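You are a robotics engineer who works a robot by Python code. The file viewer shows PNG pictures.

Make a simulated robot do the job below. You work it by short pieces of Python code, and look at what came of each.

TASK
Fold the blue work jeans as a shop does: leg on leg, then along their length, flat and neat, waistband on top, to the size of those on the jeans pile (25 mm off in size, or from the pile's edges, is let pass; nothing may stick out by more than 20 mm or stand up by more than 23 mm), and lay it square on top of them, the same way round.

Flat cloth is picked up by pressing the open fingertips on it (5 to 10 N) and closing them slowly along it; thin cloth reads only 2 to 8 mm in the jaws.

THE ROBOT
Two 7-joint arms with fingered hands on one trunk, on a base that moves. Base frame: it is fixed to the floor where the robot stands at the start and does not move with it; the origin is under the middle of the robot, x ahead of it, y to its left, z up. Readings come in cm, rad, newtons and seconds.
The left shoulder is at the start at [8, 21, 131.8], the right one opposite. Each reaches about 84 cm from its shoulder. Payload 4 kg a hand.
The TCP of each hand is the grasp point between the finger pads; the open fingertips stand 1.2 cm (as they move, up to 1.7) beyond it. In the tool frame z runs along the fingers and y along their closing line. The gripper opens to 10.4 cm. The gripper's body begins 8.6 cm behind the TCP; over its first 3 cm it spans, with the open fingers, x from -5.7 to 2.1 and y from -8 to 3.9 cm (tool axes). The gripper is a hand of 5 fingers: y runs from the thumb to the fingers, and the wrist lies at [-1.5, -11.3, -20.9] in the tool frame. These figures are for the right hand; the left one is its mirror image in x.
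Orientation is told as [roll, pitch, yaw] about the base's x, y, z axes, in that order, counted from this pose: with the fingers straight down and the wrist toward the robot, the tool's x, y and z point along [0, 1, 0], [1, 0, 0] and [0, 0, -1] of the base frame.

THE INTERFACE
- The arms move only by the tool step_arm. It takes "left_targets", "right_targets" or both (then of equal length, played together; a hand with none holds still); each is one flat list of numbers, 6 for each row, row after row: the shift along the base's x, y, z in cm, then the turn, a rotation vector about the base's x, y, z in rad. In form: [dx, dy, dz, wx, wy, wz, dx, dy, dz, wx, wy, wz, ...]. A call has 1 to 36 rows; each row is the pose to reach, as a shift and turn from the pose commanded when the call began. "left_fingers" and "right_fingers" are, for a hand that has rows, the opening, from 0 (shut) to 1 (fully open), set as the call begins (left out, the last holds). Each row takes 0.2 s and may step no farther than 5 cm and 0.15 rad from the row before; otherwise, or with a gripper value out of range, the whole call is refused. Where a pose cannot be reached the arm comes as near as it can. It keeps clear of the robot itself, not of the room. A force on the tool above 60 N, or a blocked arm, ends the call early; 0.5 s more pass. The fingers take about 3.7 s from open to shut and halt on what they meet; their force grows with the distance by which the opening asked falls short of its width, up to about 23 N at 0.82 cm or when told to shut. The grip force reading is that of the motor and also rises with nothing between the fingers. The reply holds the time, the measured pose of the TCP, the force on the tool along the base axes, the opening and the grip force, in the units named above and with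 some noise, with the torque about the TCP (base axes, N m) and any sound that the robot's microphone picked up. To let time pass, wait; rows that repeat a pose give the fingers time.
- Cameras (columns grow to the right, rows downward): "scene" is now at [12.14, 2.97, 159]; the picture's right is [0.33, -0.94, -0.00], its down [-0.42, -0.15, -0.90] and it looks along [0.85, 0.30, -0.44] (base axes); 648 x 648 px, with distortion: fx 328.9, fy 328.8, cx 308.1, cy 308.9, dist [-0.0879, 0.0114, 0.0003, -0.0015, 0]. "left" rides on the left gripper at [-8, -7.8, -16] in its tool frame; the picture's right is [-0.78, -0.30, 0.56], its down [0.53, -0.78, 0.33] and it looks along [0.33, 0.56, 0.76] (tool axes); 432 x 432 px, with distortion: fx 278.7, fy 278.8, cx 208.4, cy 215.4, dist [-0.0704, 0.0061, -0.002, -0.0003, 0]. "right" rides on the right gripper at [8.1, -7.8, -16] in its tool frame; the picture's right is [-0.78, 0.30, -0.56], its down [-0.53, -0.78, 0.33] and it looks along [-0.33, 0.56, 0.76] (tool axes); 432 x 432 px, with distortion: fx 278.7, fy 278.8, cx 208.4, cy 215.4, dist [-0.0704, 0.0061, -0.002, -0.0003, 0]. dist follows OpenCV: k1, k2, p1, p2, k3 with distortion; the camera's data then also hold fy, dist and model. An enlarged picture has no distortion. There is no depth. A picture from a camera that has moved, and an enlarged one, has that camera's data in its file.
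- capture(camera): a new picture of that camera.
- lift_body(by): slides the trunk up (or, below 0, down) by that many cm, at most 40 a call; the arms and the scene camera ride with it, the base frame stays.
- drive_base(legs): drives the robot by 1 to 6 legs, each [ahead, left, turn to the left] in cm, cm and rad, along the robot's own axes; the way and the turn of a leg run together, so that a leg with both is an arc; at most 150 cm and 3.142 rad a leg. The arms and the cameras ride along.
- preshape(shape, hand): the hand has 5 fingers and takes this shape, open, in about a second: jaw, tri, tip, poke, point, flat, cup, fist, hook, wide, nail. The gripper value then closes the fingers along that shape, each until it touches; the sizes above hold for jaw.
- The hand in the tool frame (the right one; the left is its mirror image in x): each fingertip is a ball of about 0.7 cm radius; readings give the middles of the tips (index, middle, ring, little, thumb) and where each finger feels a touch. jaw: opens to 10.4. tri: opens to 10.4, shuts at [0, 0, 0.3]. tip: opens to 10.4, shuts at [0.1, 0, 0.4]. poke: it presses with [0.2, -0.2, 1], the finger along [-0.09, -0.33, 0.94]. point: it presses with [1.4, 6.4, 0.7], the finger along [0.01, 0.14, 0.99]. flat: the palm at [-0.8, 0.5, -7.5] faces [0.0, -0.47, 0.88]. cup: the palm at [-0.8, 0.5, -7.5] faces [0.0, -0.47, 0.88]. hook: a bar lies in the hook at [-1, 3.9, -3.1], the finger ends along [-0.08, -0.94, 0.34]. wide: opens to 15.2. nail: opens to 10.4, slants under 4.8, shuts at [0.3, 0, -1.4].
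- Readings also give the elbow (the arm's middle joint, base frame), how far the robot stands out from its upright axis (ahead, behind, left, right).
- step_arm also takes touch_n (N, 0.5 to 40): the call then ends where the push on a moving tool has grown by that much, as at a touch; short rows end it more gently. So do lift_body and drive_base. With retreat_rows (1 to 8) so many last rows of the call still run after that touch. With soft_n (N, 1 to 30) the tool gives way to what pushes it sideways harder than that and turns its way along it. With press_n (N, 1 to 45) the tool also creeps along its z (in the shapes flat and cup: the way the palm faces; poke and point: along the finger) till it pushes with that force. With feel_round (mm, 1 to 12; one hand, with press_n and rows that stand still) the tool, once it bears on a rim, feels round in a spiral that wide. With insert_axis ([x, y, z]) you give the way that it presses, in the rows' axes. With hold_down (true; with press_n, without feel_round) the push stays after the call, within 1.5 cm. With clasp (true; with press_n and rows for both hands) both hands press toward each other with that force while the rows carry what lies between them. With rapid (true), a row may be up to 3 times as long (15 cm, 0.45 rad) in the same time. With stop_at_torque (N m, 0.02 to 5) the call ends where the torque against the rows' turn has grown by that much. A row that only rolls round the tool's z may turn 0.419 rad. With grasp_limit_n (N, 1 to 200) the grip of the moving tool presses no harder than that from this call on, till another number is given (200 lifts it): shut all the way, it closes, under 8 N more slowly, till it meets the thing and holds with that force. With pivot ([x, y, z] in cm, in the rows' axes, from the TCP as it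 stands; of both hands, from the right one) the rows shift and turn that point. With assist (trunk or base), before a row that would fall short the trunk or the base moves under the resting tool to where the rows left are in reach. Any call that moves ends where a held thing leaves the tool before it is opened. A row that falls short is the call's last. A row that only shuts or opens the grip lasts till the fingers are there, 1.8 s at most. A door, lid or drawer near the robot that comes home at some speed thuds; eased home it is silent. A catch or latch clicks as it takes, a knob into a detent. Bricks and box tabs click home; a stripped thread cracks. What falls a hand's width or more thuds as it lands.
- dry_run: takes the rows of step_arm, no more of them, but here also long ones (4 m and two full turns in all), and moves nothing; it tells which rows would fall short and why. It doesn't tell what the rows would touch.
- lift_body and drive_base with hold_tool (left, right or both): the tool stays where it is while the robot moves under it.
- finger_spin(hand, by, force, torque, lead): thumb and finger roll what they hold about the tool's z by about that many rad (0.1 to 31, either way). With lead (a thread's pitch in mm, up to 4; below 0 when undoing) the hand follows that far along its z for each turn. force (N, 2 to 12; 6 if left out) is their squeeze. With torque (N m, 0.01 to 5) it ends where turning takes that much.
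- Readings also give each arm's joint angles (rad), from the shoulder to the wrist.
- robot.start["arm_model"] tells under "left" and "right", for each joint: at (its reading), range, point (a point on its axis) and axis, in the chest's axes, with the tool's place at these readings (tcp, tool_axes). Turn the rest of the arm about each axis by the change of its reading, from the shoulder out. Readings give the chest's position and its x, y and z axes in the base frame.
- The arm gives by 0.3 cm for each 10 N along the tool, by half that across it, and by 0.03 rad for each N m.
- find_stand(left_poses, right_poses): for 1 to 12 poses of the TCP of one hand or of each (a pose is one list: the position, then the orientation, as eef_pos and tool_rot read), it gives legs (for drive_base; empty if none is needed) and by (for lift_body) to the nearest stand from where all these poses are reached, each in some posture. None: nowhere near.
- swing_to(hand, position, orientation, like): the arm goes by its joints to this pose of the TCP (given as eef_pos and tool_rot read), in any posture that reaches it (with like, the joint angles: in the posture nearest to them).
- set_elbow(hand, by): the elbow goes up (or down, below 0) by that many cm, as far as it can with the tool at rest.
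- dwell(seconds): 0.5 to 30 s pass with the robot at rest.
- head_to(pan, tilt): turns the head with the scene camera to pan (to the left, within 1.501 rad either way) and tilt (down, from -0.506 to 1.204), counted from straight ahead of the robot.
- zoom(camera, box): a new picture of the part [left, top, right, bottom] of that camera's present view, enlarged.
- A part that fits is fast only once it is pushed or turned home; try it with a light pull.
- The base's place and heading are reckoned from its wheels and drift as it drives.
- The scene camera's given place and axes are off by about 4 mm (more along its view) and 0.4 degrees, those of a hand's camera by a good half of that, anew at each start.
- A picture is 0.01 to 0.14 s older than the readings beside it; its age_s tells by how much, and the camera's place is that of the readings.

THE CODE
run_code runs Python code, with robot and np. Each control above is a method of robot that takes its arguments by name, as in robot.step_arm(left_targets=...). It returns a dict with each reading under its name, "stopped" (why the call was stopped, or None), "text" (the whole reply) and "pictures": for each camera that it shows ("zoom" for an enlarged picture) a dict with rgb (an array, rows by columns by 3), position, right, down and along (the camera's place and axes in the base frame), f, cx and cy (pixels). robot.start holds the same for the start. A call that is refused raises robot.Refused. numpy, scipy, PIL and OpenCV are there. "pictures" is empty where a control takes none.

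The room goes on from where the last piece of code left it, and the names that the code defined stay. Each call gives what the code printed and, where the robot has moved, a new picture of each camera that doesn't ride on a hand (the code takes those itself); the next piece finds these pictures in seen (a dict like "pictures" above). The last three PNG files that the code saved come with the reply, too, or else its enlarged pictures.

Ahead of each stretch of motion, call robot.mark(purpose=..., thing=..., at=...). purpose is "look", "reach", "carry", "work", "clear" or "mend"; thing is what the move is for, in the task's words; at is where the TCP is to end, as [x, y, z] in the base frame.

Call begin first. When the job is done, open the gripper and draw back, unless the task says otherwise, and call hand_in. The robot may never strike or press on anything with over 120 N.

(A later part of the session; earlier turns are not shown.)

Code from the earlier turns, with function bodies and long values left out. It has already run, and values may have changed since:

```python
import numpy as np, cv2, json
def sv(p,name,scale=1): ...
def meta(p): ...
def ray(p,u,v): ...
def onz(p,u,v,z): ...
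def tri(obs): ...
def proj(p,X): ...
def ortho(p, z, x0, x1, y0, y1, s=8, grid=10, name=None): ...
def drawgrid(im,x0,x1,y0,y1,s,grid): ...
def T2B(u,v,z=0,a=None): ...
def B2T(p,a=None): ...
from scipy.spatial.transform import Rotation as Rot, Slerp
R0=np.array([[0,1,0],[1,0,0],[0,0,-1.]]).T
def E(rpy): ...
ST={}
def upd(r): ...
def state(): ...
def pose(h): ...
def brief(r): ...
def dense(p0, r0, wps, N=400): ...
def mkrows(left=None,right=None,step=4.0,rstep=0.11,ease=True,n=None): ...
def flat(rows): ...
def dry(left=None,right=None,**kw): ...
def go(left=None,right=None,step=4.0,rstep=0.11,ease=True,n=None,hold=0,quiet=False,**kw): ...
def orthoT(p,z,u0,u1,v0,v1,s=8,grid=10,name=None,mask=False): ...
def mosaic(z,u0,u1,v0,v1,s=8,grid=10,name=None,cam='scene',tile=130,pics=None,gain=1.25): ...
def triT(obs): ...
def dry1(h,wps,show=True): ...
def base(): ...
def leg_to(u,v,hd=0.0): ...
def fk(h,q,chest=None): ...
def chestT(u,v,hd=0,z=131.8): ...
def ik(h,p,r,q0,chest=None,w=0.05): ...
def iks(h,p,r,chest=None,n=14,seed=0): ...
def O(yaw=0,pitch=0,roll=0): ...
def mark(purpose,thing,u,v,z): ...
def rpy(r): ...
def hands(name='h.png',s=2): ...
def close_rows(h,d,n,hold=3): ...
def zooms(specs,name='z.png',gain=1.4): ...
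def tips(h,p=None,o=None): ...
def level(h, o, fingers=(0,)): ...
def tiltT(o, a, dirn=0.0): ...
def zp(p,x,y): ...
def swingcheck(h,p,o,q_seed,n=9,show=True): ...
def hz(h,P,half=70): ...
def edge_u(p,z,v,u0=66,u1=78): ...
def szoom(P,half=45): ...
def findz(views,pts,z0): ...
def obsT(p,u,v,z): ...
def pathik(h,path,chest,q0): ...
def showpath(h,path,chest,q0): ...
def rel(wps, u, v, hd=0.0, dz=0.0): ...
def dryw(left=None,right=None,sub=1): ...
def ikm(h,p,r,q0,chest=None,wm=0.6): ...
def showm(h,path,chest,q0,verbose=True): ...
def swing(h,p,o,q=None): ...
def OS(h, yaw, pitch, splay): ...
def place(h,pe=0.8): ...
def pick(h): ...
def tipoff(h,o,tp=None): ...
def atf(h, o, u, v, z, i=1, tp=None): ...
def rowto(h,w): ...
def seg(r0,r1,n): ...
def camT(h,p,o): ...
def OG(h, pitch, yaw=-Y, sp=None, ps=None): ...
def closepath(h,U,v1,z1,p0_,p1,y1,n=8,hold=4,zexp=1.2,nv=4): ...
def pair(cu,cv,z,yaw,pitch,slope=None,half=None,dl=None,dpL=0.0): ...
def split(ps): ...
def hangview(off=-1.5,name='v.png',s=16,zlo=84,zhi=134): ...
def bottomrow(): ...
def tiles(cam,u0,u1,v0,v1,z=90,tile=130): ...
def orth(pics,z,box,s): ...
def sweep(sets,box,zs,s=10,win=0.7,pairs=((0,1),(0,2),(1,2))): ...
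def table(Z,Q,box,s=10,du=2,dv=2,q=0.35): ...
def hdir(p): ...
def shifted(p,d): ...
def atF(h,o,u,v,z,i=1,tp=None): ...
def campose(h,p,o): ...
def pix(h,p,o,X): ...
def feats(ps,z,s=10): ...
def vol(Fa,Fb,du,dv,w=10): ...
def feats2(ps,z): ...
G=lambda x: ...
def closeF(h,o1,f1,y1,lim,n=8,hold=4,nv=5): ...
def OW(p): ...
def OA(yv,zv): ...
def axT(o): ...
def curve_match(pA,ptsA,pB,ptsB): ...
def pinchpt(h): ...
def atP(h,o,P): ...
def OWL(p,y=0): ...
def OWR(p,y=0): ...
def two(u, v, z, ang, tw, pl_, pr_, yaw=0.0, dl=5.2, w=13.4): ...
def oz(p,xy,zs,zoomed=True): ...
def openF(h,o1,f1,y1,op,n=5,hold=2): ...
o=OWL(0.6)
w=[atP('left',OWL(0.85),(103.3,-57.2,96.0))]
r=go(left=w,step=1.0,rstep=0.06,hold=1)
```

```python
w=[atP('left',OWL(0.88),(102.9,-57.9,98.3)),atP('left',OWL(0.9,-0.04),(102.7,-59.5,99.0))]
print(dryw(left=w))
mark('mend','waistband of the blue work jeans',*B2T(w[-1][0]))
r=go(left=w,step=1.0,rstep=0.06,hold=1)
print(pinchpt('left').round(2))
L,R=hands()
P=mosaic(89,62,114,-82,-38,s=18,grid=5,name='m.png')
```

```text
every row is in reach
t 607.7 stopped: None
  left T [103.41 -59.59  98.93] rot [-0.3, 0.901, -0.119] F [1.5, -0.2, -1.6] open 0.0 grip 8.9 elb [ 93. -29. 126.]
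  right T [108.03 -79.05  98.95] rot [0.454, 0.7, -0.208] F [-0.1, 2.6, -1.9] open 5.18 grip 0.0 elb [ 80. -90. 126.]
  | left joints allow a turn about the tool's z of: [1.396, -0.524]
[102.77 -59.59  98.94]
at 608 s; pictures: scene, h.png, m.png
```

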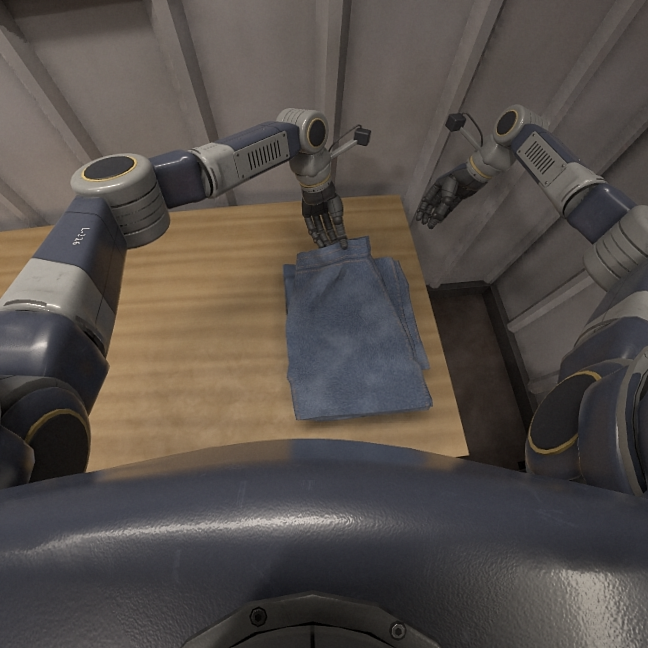

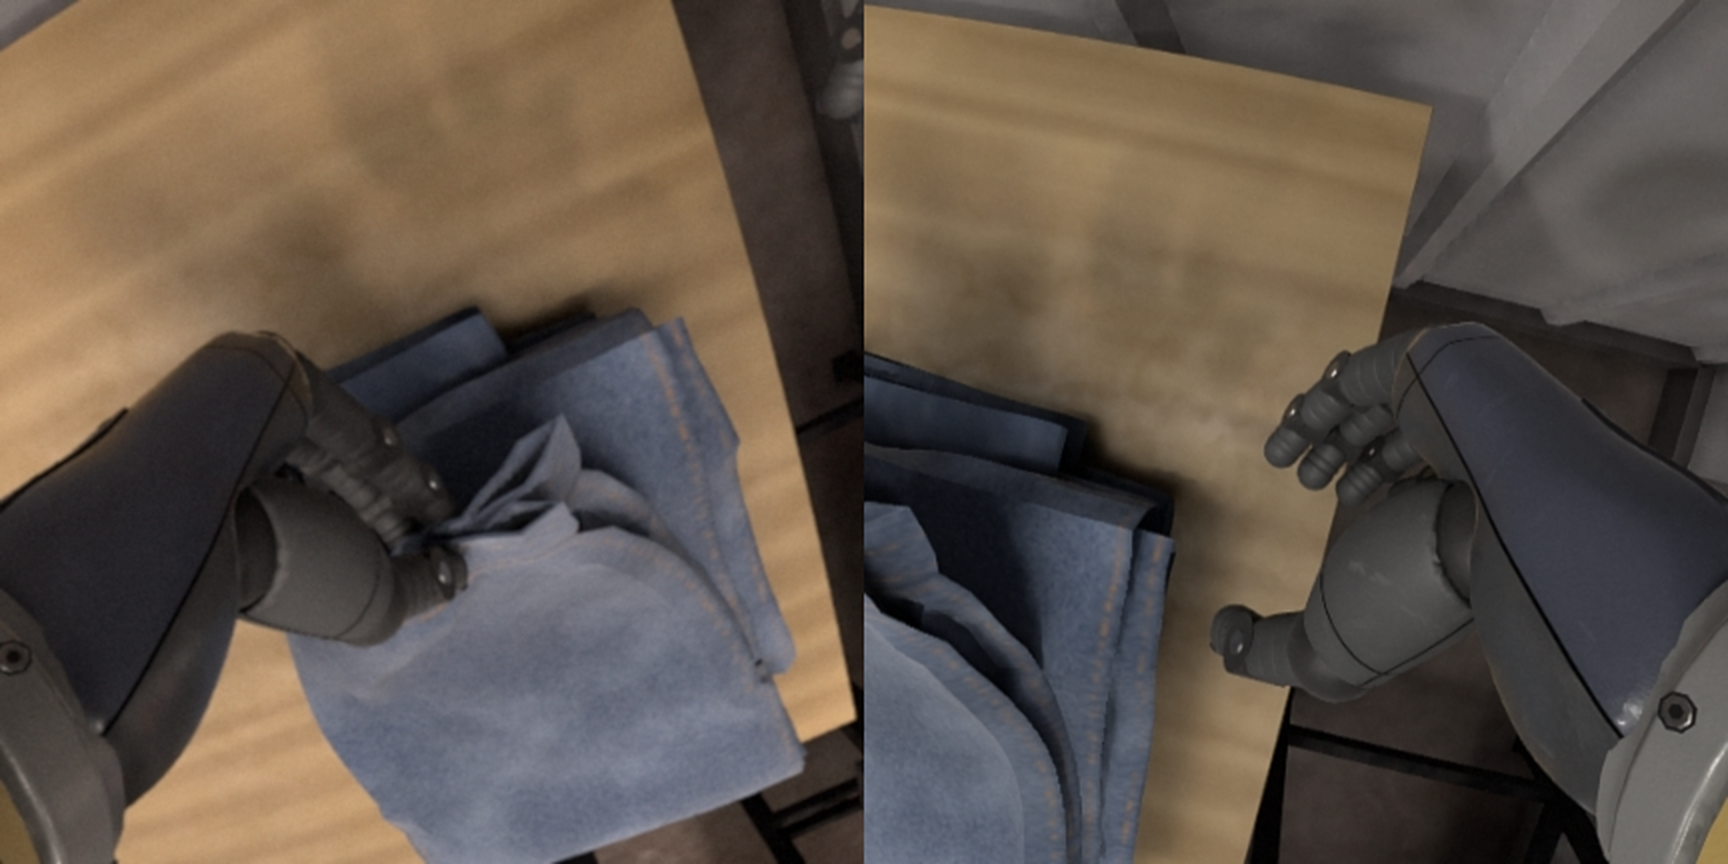

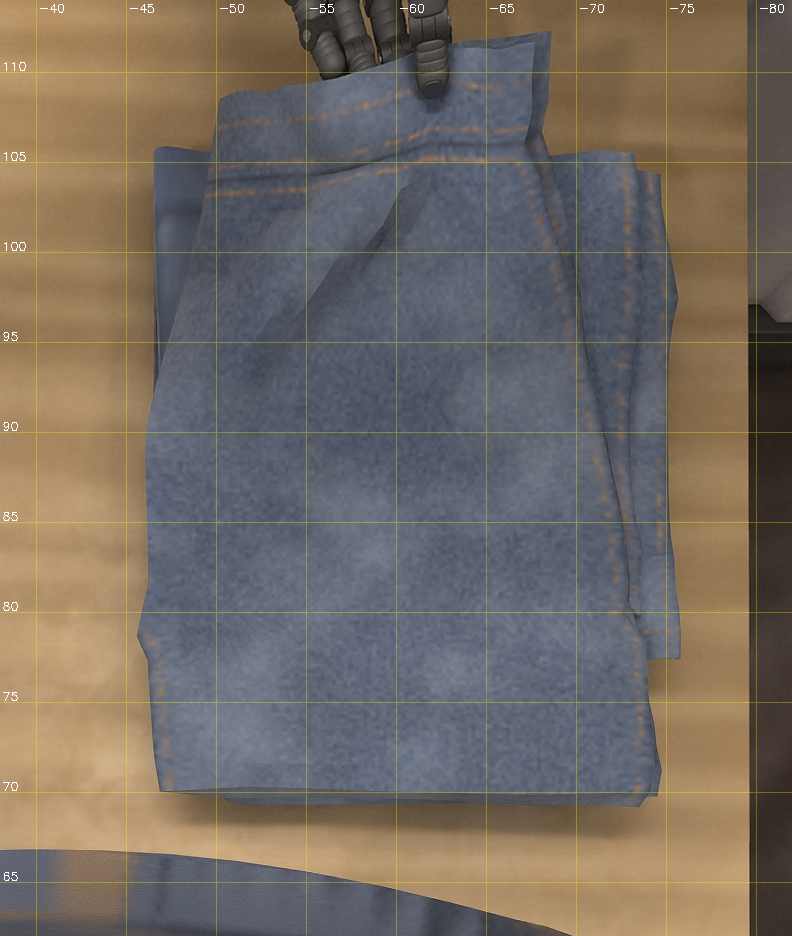

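```python
w=[atP('left',OWL(0.9,-0.03),(103.6,-59.4,96.0)),atP('left',OWL(0.9,-0.02),(104.3,-59.25,93.4)),atP('left',OWL(0.9,-0.02),(104.75,-59.2,92.0))]
print(dryw(left=w))
mark('mend','waistband of the blue work jeans',*B2T(w[-1][0]))
r=go(left=w,step=1.2,rstep=0.06,hold=1)
print(pinchpt('left').round(2),tips('left').round(2))
L,R=hands()
P=mosaic(89,62,114,-82,-38,s=18,grid=5,name='m.png')
```

```text
every row is in reach
t 611.0 stopped: None
  left T [105.46 -59.17  91.98] rot [-0.302, 0.897, -0.105] F [1.7, -1.9, 0.8] open 0.0 grip 9.0 elb [ 92. -33. 123.]
  right T [108.02 -79.04  98.95] rot [0.454, 0.7, -0.208] F [0.0, 2.5, -2.0] open 5.18 grip 0.0 elb [ 80. -90. 126.]
  | left joints allow a turn about the tool's z of: [0.873, -0.175]
[104.85 -59.24  91.96] [[105.58 -59.94  91.39]
 [105.12 -58.28  90.98]
 [104.85 -56.53  91.44]
 [105.44 -54.79  91.85]
 [104.35 -59.36  92.73]]
at 611 s; pictures: scene, h.png, m.png
```

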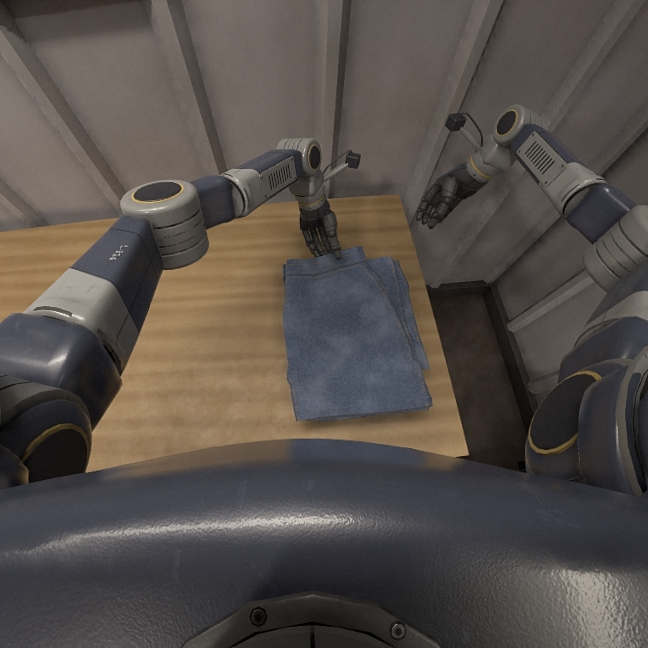

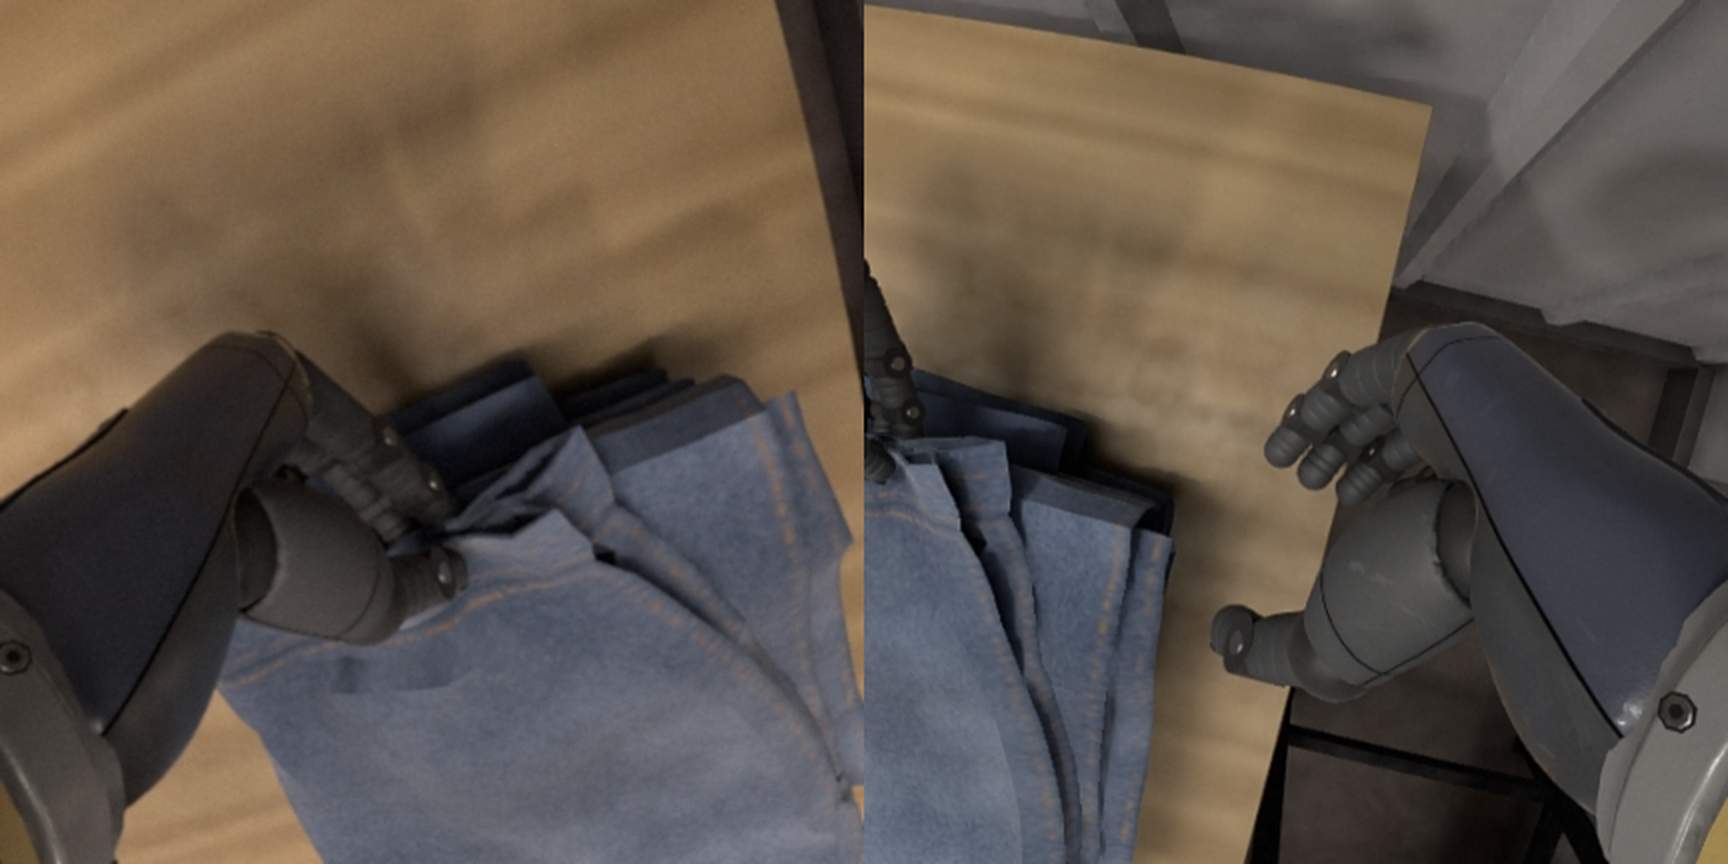

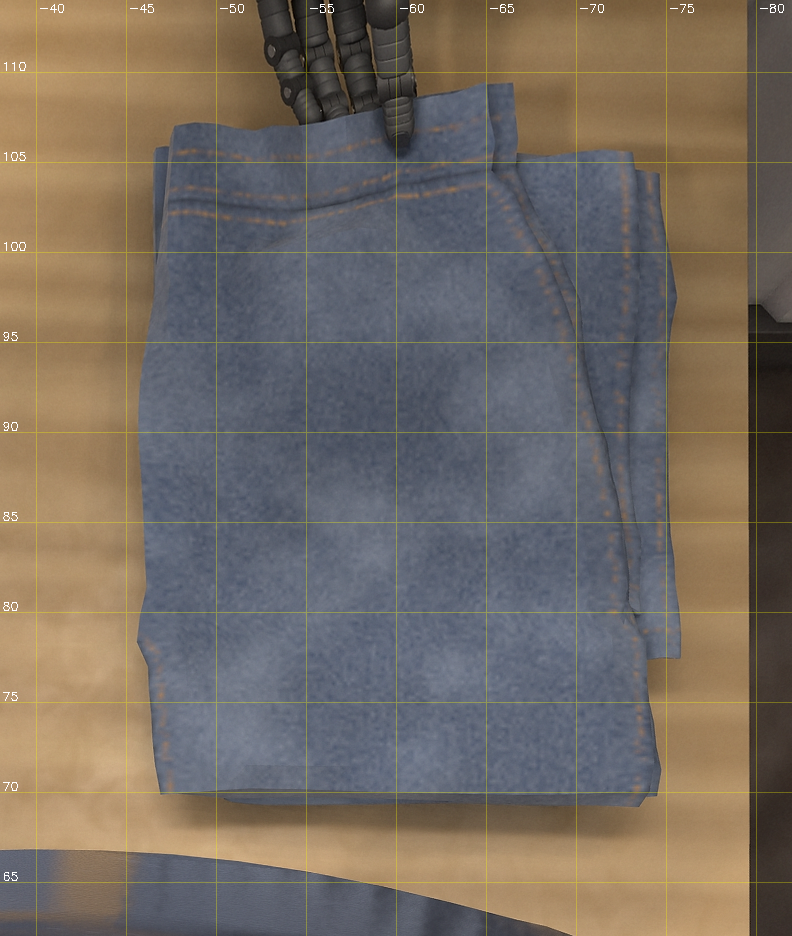

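```python
ps=zooms([('left',[190,180,340,330]),('right',[0,180,150,330])],'z.png',1.6)
ps3=zooms([('scene',[275,360,355,440]),('scene',[370,340,450,420])],'z2.png',1.5)
```

```text
at 611 s; pictures: z.png, z2.png
```

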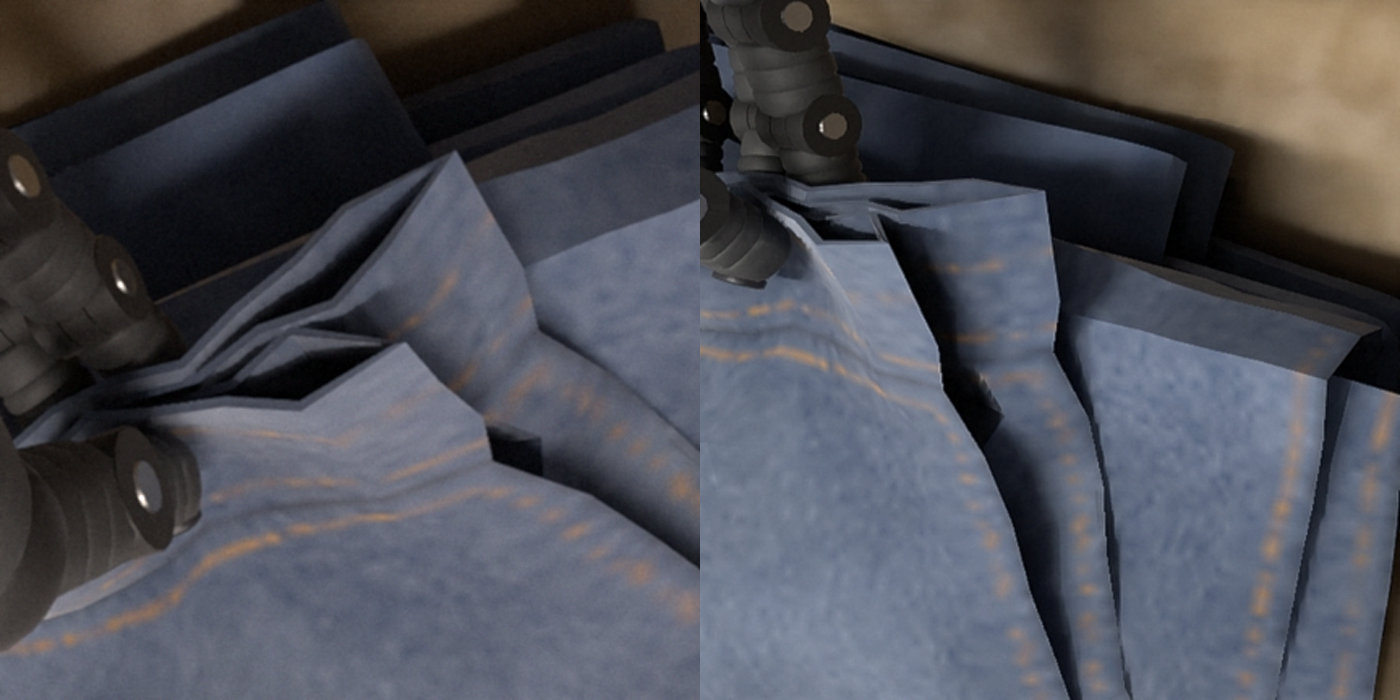

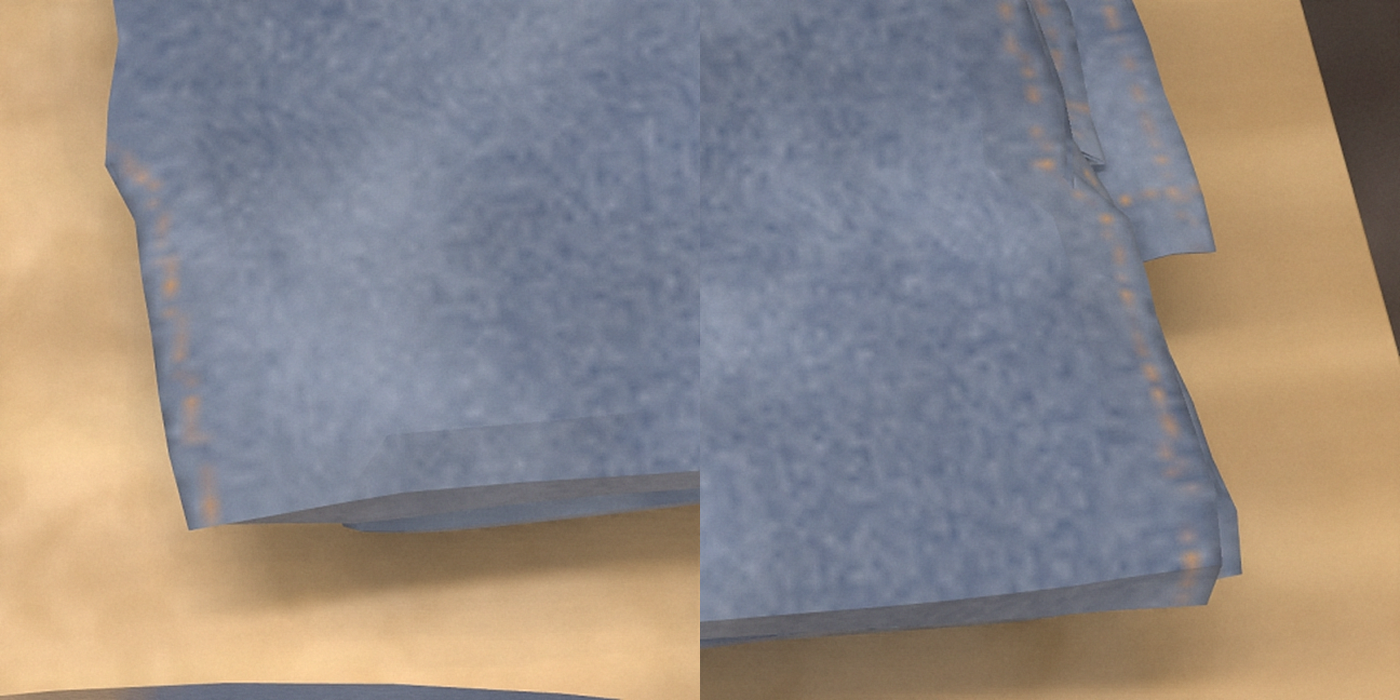

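```python
pl,pr=ps
print('low corner',triT([zp(pl,457,150),zp(pr,345,190)]))
print('up corner',triT([zp(pl,406,343),zp(pr,186,241)]))
print('low base',triT([zp(pl,538,328),zp(pr,354,355)]))
print('up base',triT([zp(pl,492,460),zp(pr,243,392)]))
o=OWL(0.8,-0.02)
for w in ([atF('left',o,105.6,-58.3,90.6)],[atF('left',OWL(0.7,-0.02),108.6,-58.3,90.4)],[atF('left',OWL(0.65,-0.02),109.5,-58.3,92.5)]):
    print(B2T(w[0][0]).round(1),dryw(left=w))
```

```text
low corner (array([106.91, -65.28,  92.1 ]), [0.04, 0.04])
up corner (array([105.59, -63.37,  94.24]), [0.03, 0.03])
low base (array([102.95, -65.68,  91.02]), [0.04, 0.04])
up base (array([102.  , -64.05,  92.4 ]), [0.03, 0.03])
[105.8 -59.2  91.6] every row is in reach
[108.7 -59.2  91.4] every row is in reach
[109.6 -59.2  93.5] every row is in reach
at 611 s; pictures: scene
```

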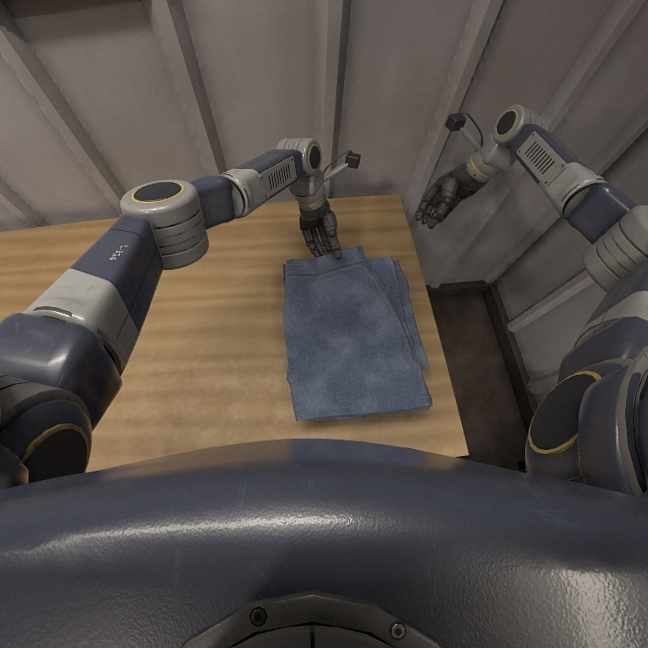

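```python
mark('clear','waistband of the blue work jeans',109.0,-59.2,92.5)
r=openF('left',OWL(0.82,-0.02),(105.8,-58.3,90.5),1.75,0.22)
w=[atF('left',OWL(0.78,-0.02),108.0,-58.3,90.3),atF('left',OWL(0.72,-0.02),110.4,-58.3,91.0)]
print(dryw(left=w))
r=go(left=w,step=1.2,rstep=0.06,hold=1)
print(tips('left').round(2))
L,R=hands()
P=mosaic(89,62,114,-82,-38,s=18,grid=5,name='m.png')
```

```text
t 612.5 stopped: None
  left T [105.14 -59.26  92.27] rot [-0.304, 0.824, -0.096] F [2.1, -0.8, -0.1] open 2.35 grip 0.1 elb [ 92. -30. 124.]
  right T [108.02 -79.03  98.97] rot [0.454, 0.698, -0.208] F [-0.4, 2.6, -2.0] open 5.18 grip 0.1 elb [ 80. -90. 126.]
  | left joints allow a turn about the tool's z of: [1.047, -0.349]
[[106.36 -59.94  90.79]
 [105.97 -58.34  90.39]
 [105.77 -56.66  90.28]
 [106.46 -54.88  90.65]
 [103.58 -59.34  93.54]]
every row is in reach
t 614.2 stopped: None
  left T [109.41 -59.2   92.77] rot [-0.3, 0.721, -0.105] F [1.1, -0.8, -1.6] open 2.35 grip 0.1 elb [ 92. -32. 124.]
  right T [108.02 -79.03  98.96] rot [0.454, 0.7, -0.208] F [-0.4, 2.6, -2.0] open 5.18 grip 0.2 elb [ 80. -90. 126.]
  | left joints allow a turn about the tool's z of: [0.873, -0.175]
[[110.77 -59.89  91.42]
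 [110.44 -58.29  90.99]
 [110.27 -56.6   90.87]
 [110.93 -54.84  91.32]
 [107.73 -59.26  93.87]]
at 614 s; pictures: scene, h.png, m.png
```

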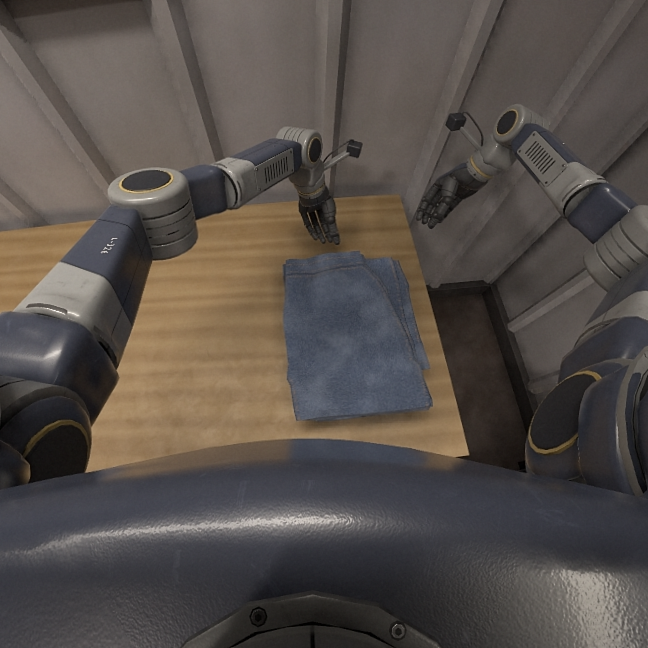

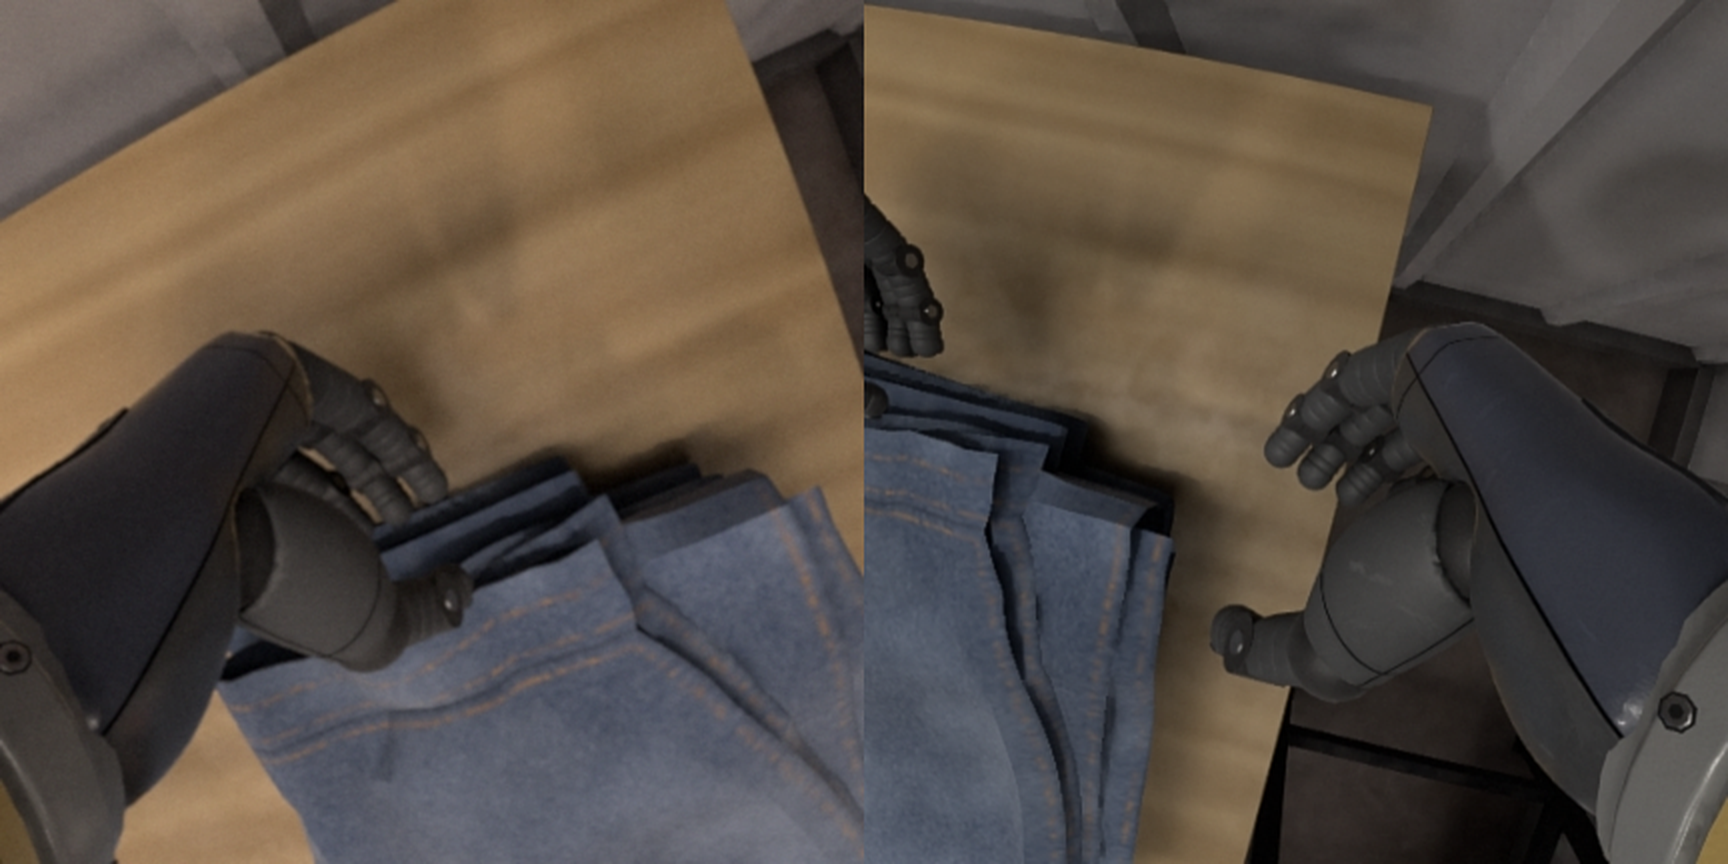

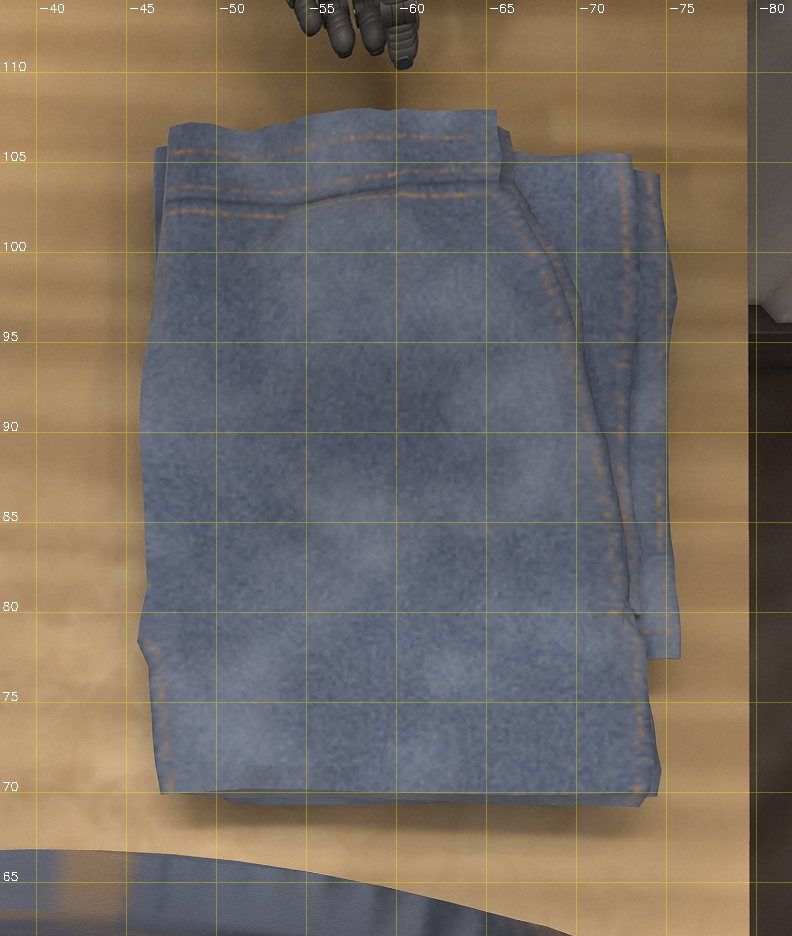

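```python
box=(86,109,-78,-42)
zs=np.arange(87.8,94.6,0.1)
SL=tiles('left',*box,tile=110);SR=tiles('right',*box,tile=110);SS=tiles('scene',*box,tile=110)
FL=[feats(SL,z) for z in zs];FR=[feats(SR,z) for z in zs];FS=[feats(SS,z) for z in zs]
C=vol(FL,FS,2,-4,w=8);table(zs[C.argmax(0)],C.max(0),box,q=0.4,du=1.5)
C2=vol(FL,FR,-1,0,w=8);table(zs[C2.argmax(0)],C2.max(0),box,q=0.4,du=1.5)
ps=zooms([('left',[220,215,370,365]),('right',[0,180,160,340])],'z.png',1.7)
```

```text
u\v   -44   -46   -48   -50   -52   -54   -56   -58   -60   -62   -64   -66   -68   -70   -72   -74   -76
  107     .     .     .     .     .     .     .  88.5     .     .     .     .     .     .     .     .     .
  106     .     .     .     .     .     .     .  92.4  91.5  91.5  90.8     .     .     .     .     .     .
  104     .     .     .     .  89.9  92.7  92.4  93.8  91.4  91.5  91.6  90.3  90.5     .     .     .     .
  102     .     .  90.1  90.1  89.9  88.0  88.1  91.4  91.4  91.5  91.6  90.3  90.5  90.6  90.6     .     .
  101     .     .     .  89.9  89.8  87.8     .  91.4  91.4  91.4  91.6  92.0  90.5  90.6  90.5     .     .
  100     .     .     .     .     .     .     .  91.8  91.5  91.5  92.2  91.8     .  90.7  90.4     .     .
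   98     .     .  90.4     .     .     .  91.6  91.7  91.8  92.1  92.2  88.2  89.8  91.2  90.1     .     .
   96     .     .     .     .     .  92.3  91.4  91.8  92.0  92.2  92.2  92.4  89.8  91.2  89.7     .     .
   95     .     .     .     .     .     .  91.4  91.8  92.0  92.1  92.2  92.3  92.2     .     .     .     .
   94     .     .     .     .     .     .     .     .     .     .  94.3  92.2     .  91.2     .  88.4     .
   92     .     .     .     .     .     .     .     .     .     .  91.5  91.6  91.6  91.0     .  88.2     .
   90     .     .     .     .     .     .     .     .     .     .  90.8  93.0  91.5  90.6     .  87.9     .
   89     .     .     .     .     .     .     .     .     .     .     .     .     .     .     .     .     .
   88     .     .     .     .     .     .     .     .     .     .     .     .  88.8     .     .     .     .
  u\v   -44   -46   -48   -50   -52   -54   -56   -58   -60   -62   -64   -66   -68   -70   -72   -74   -76
  107     .     .     .     .     .     .     .  87.8  87.8  87.8  87.8     .     .     .     .     .     .
  106     .     .     .     .     .     .     .     .  91.3  91.5  91.5  89.1  90.6  90.6     .     .     .
  104     .     .     .     .     .     .     .  91.4  91.4  91.3  91.4  91.3  90.4  90.6     .     .     .
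  102     .     .     .     .     .     .  88.7  91.0  91.3  91.3  91.5  89.9  90.2  90.4  90.6     .     .
  101     .     .     .     .     .     .     .     .  91.3  91.3  91.6  91.6  90.3  90.5  90.6     .     .
  100     .     .     .     .     .     .     .     .  91.5  91.5  91.9  91.7  91.2  90.7  90.7     .     .
   98     .     .     .     .     .     .     .     .     .  91.9  92.1  92.0  91.2  91.0  90.6     .     .
   96     .     .     .     .     .     .     .     .     .  92.1  92.2  92.2  89.2  91.1  91.8  89.1     .
   95     .     .     .     .     .     .     .     .  93.2  92.0  92.1  92.2  92.0  91.0  91.4  89.0     .
   94     .     .     .     .     .     .  87.9  90.9  92.6  91.7  91.7  92.0  91.7  90.3  90.9  88.8     .
   92     .     .     .     .     .     .     .  90.5  91.5     .  91.2  91.8  91.5  90.9  90.4  87.8     .
   90     .     .     .     .     .     .  88.1  89.6     .     .  90.5  90.9  91.5  90.6  89.9  87.8     .
   89     .     .     .     .     .     .     .     .     .     .     .     .  91.3     .     .     .     .
   88     .     .     .     .     .     .     .     .     .     .     .     .  90.9     .     .     .     .
at 614 s; pictures: z.png
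```

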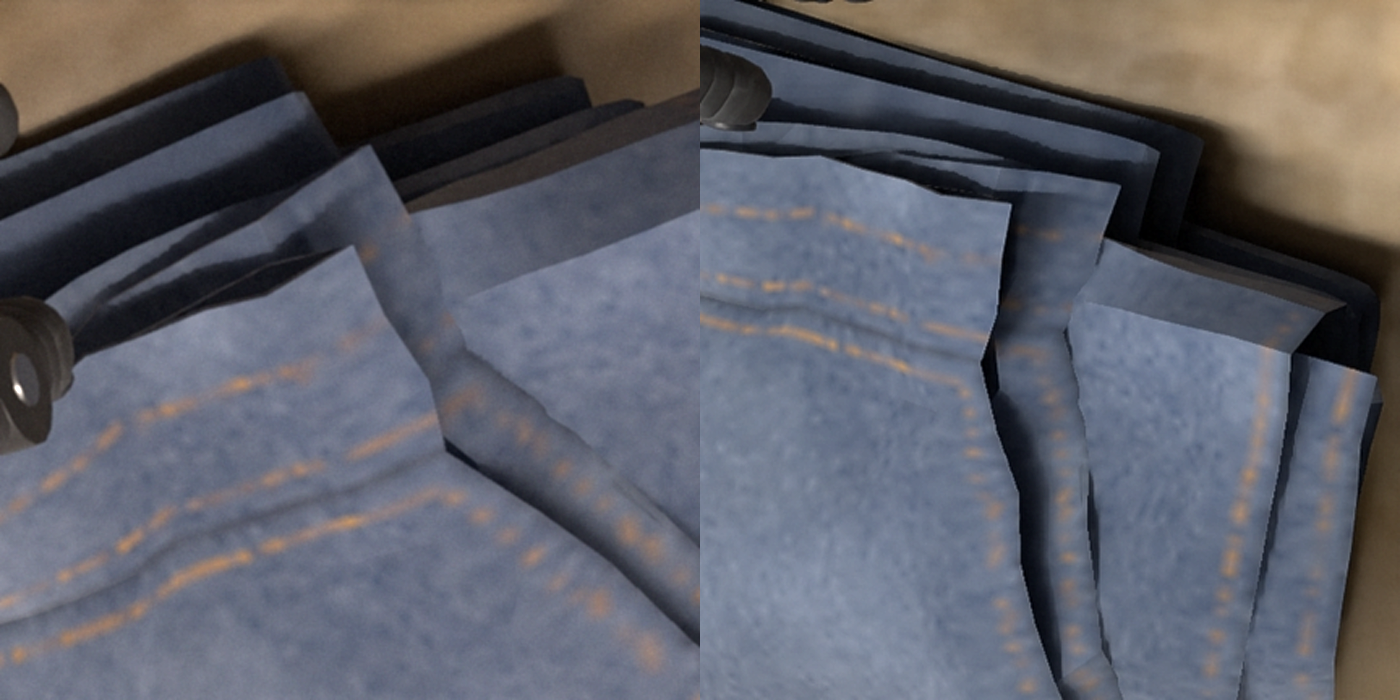

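```python
S=robot.capture(camera='scene')['pictures']['scene']
for xy in [(489,283),(492,278),(486,290),(523,372),(545,395)]:
    o_,d_=ray(S,*xy);oT=B2T(o_);dT=B2T(d_)
    print(xy,(oT+dT*(131.3-oT[0])/dT[0]).round(1),(oT+dT*(0-oT[2])/dT[2]).round(1))
palm=np.array([-0.8,0.5,-7.5])
def atPalm(h,o,u,v,z):
    p=palm*np.array([1 if h=='right' else -1,1,1]);return (T2B(u,v,z)-o.as_matrix()@R0@p,o)
for yaw in (0.6,0.9,1.2,1.5):
    o=O(yaw,-0.42)
    w=[atPalm('right',o,96-3*np.cos(yaw),-69,97),atPalm('right',o,96-3*np.cos(yaw),-69,90)]
    print(yaw,B2T(w[1][0]).round(1),camT('right',*w[1]).round(1),dryw(right=w))
```

```text
(489, 283) [ 131.3 -146.    15.7] [ 138.8 -156.9    0. ]
(492, 278) [ 131.3 -144.8   21. ] [ 141.8 -159.7    0. ]
(486, 290) [ 131.3 -148.6    7.6] [ 134.7 -153.7    0. ]
(523, 372) [ 131.3 -353.8 -277.1] [  88.2 -158.8    0. ]
(545, 395) [ 131.3 -719.4 -734.6] [  75.7 -166.4    0. ]
0.6 [ 95.2 -66.9  82.9] [ 79.4 -68.   94.4] every row is in reach
0.9 [ 95.1 -66.5  82.9] [ 80.4 -72.2  94.4] every row is in reach
1.2 [ 95.1 -66.3  82.9] [ 82.7 -76.1  94.4] every row is in reach
1.5 [ 95.2 -66.3  82.9] [ 86.2 -79.4  94.4] every row is in reach
at 614 s; pictures: scene
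```

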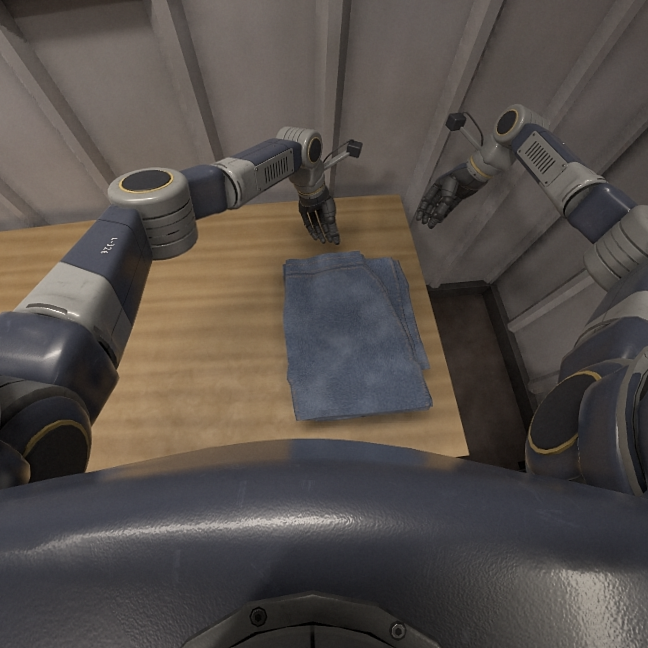

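```python
mark('reach','blue work jeans',95.1,-66.4,90)
r=upd(robot.preshape(shape='flat',hand='right'));brief(r)
tf=np.array(ST['right_fingertips']);print(tf)
n=np.array([0,-0.47,0.883]);f=np.array([0,0.883,0.47])
for t in tf: print('x %.1f f %.1f n %.1f'%(t[0]-palm[0],(t-palm)@f,(t-palm)@n))
print(tips('right').round(1))
```

```text
t 615.1 stopped: None
  left T [109.4  -59.2   92.76] rot [-0.3, 0.721, -0.105] F [1.0, -0.8, -1.5] open 2.35 grip 0.0 elb [ 92. -32. 124.]
  right T [108.03 -79.03  98.95] rot [0.454, 0.7, -0.208] F [-0.2, 2.5, -2.0] open 9.61 grip 0.0 elb [ 80. -90. 126.]
[[ 1.21  9.49 -2.21]
 [-1.18 10.56 -1.66]
 [-3.23  9.37 -2.03]
 [-5.42  7.24 -3.34]
 [ 4.61  5.29 -4.51]]
x 2.0 f 10.4 n 0.4
x -0.4 f 11.6 n 0.4
x -2.4 f 10.4 n 0.7
x -4.6 f 7.9 n 0.5
x 5.4 f 5.6 n 0.4
[[116.9 -79.8  94.8]
 [116.5 -81.7  92.9]
 [115.1 -83.5  93.2]
 [113.3 -85.9  94.8]
 [116.2 -77.7 100.2]]
at 615 s; pictures: scene
```

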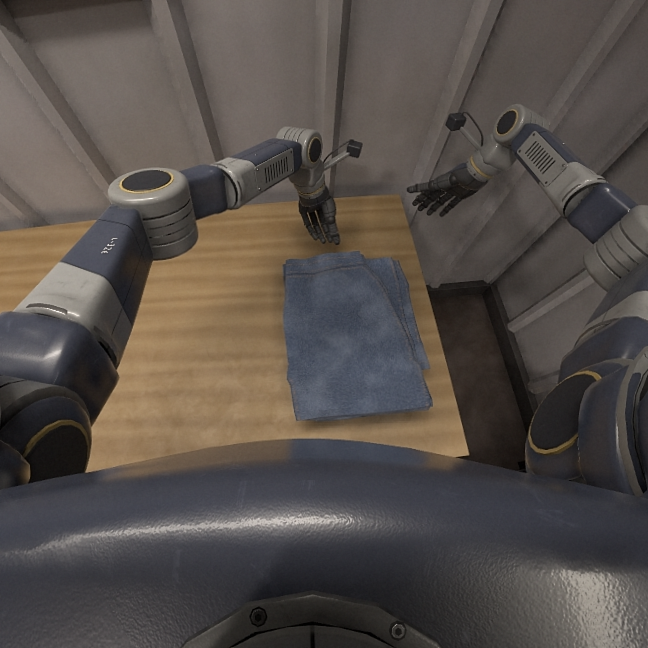

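```python
oF=O(1.25,-0.46)
p0,o0=pose('right')
from scipy.spatial.transform import Slerp
sl=Slerp([0,1],Rot.concatenate([o0,oF]))
pal0=B2T(p0+o0.as_matrix()@R0@palm);print(pal0)
wR=[atPalm('right',sl(0.33),105,-81,105),atPalm('right',sl(0.7),99,-76,102),atPalm('right',oF,94.8,-69.5,96.5)]
oL=OS('left',0.25,0.62,0.65)
wL=[(T2B(109,-56.5,98.5),OS('left',0.05,0.68,0.36)),(T2B(101,-44,103),OS('left',0.17,0.64,0.52)),(T2B(91,-35,103),oL)]
print(dryw(left=wL,right=wR))
rows=mkrows(wL,wR,4.0,0.13)
pL,oL0=pose('left')
for a,b in zip(rows['left_targets'],rows['right_targets']):
    pr_,or_=p0+b[:3],Rot.from_rotvec(b[3:])*o0;pl_,ol_=pL+a[:3],Rot.from_rotvec(a[3:])*oL0
    tr=tips('right',pr_,or_);tl=tips('left',pl_,ol_)
    print(tr[1].round(1),'zmin',tr[:,2].min().round(1),'camR',camT('right',pr_,or_).round(0),'camL',camT('left',pl_,ol_).round(0),tl[1].round(1),np.min(np.linalg.norm(tr[:,None]-tl[None],axis=2)).round(1))
```

```text
[112.11334917 -83.45756539 103.51477325]
every row is in reach
[116.2 -81.3  93.2] zmin 93.2 camR [112. -79. 118.] camL [115. -62. 112.] [110.4 -58.3  91.5] 20.1
[115.4 -80.6  93.9] zmin 93.9 camR [110. -79. 118.] camL [115. -62. 113.] [110.4 -58.   92.6] 19.2
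[114.5 -79.4  94.8] zmin 94.8 camR [106. -79. 119.] camL [115. -61. 114.] [110.3 -57.6  93.9] 18.5
[113.6 -78.2  95.7] zmin 95.6 camR [103. -79. 119.] camL [115. -60. 115.] [110.2 -56.9  95.1] 18.0
[112.6 -76.8  96.7] zmin 96.4 camR [101. -79. 119.] camL [114. -59. 117.] [110.1 -56.1  96.2] 17.6
[111.7 -75.4  97.6] zmin 97.3 camR [ 98. -79. 118.] camL [114. -57. 118.] [109.9 -55.1  97.2] 17.4
[110.7 -73.9  98.2] zmin 97.8 camR [ 95. -79. 117.] camL [113. -55. 119.] [108.9 -53.2  98.3] 17.9
[109.5 -72.3  98.4] zmin 98.0 camR [ 93. -79. 116.] camL [111. -52. 120.] [107.4 -50.8  99.3] 18.9
[108.3 -70.6  98.5] zmin 98.0 camR [ 91. -79. 115.] camL [109. -48. 121.] [105.6 -48.  100.3] 20.2
[107.  -68.9  98.4] zmin 97.9 camR [ 89. -79. 113.] camL [107. -45. 122.] [103.6 -45.3 100.9] 21.5
[105.6 -67.1  98.3] zmin 97.8 camR [ 87. -79. 111.] camL [105. -42. 122.] [101.7 -42.8 101.2] 22.5
[104.1 -65.2  98.1] zmin 97.6 camR [ 86. -79. 109.] camL [103. -39. 122.] [ 99.7 -40.7 101.1] 23.2
[102.5 -63.3  97.6] zmin 97.2 camR [ 85. -79. 106.] camL [100. -36. 122.] [ 97.5 -38.5 101.1] 23.7
[100.8 -61.2  96.9] zmin 96.6 camR [ 84. -78. 104.] camL [ 98. -34. 122.] [ 95.1 -36.5 101.1] 24.2
[ 99.5 -59.5  96.2] zmin 95.9 camR [ 83. -78. 102.] camL [ 95. -32. 122.] [ 93.  -34.9 101.1] 24.6
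[ 98.8 -58.6  95.7] zmin 95.5 camR [ 83. -77. 100.] camL [ 94. -31. 122.] [ 91.9 -34.1 101.1] 24.8
at 615 s; pictures: scene
```

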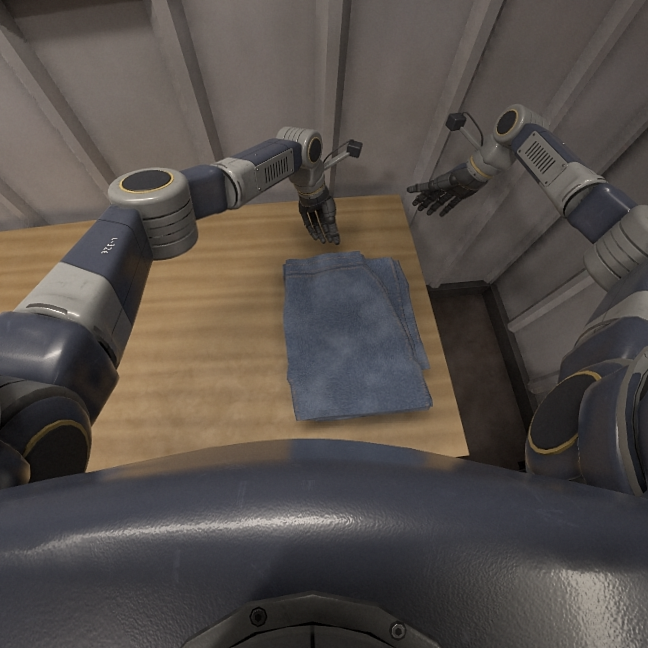

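```python
mark('reach','blue work jeans',*B2T(wR[-1][0]))
r=go(left=wL,right=wR,step=4.0,rstep=0.13,hold=1)
print(tips('right').round(1))
L,R=hands()
```

```text
t 619.8 stopped: None
  left T [ 90.96 -35.03 103.02] rot [-0.649, 0.618, 0.14] F [3.3, -1.9, 0.5] open 2.35 grip 0.2 elb [ 69.   1. 128.]
  right T [ 94.87 -66.3   89.63] rot [0.0, -0.462, 1.14] F [-1.7, -2.4, -0.3] open 9.61 grip 0.2 elb [ 61. -86. 110.]
  | left joints allow a turn about the tool's z of: [3.665, -2.618]
  | right joints allow a turn about the tool's z of: [1.047, -1.92]
[[ 96.1 -58.9  96.2]
 [ 98.5 -58.4  96. ]
 [100.4 -60.1  96.1]
 [101.7 -63.2  96.1]
 [ 92.  -62.2  96.4]]
at 620 s; pictures: scene, h.png
```

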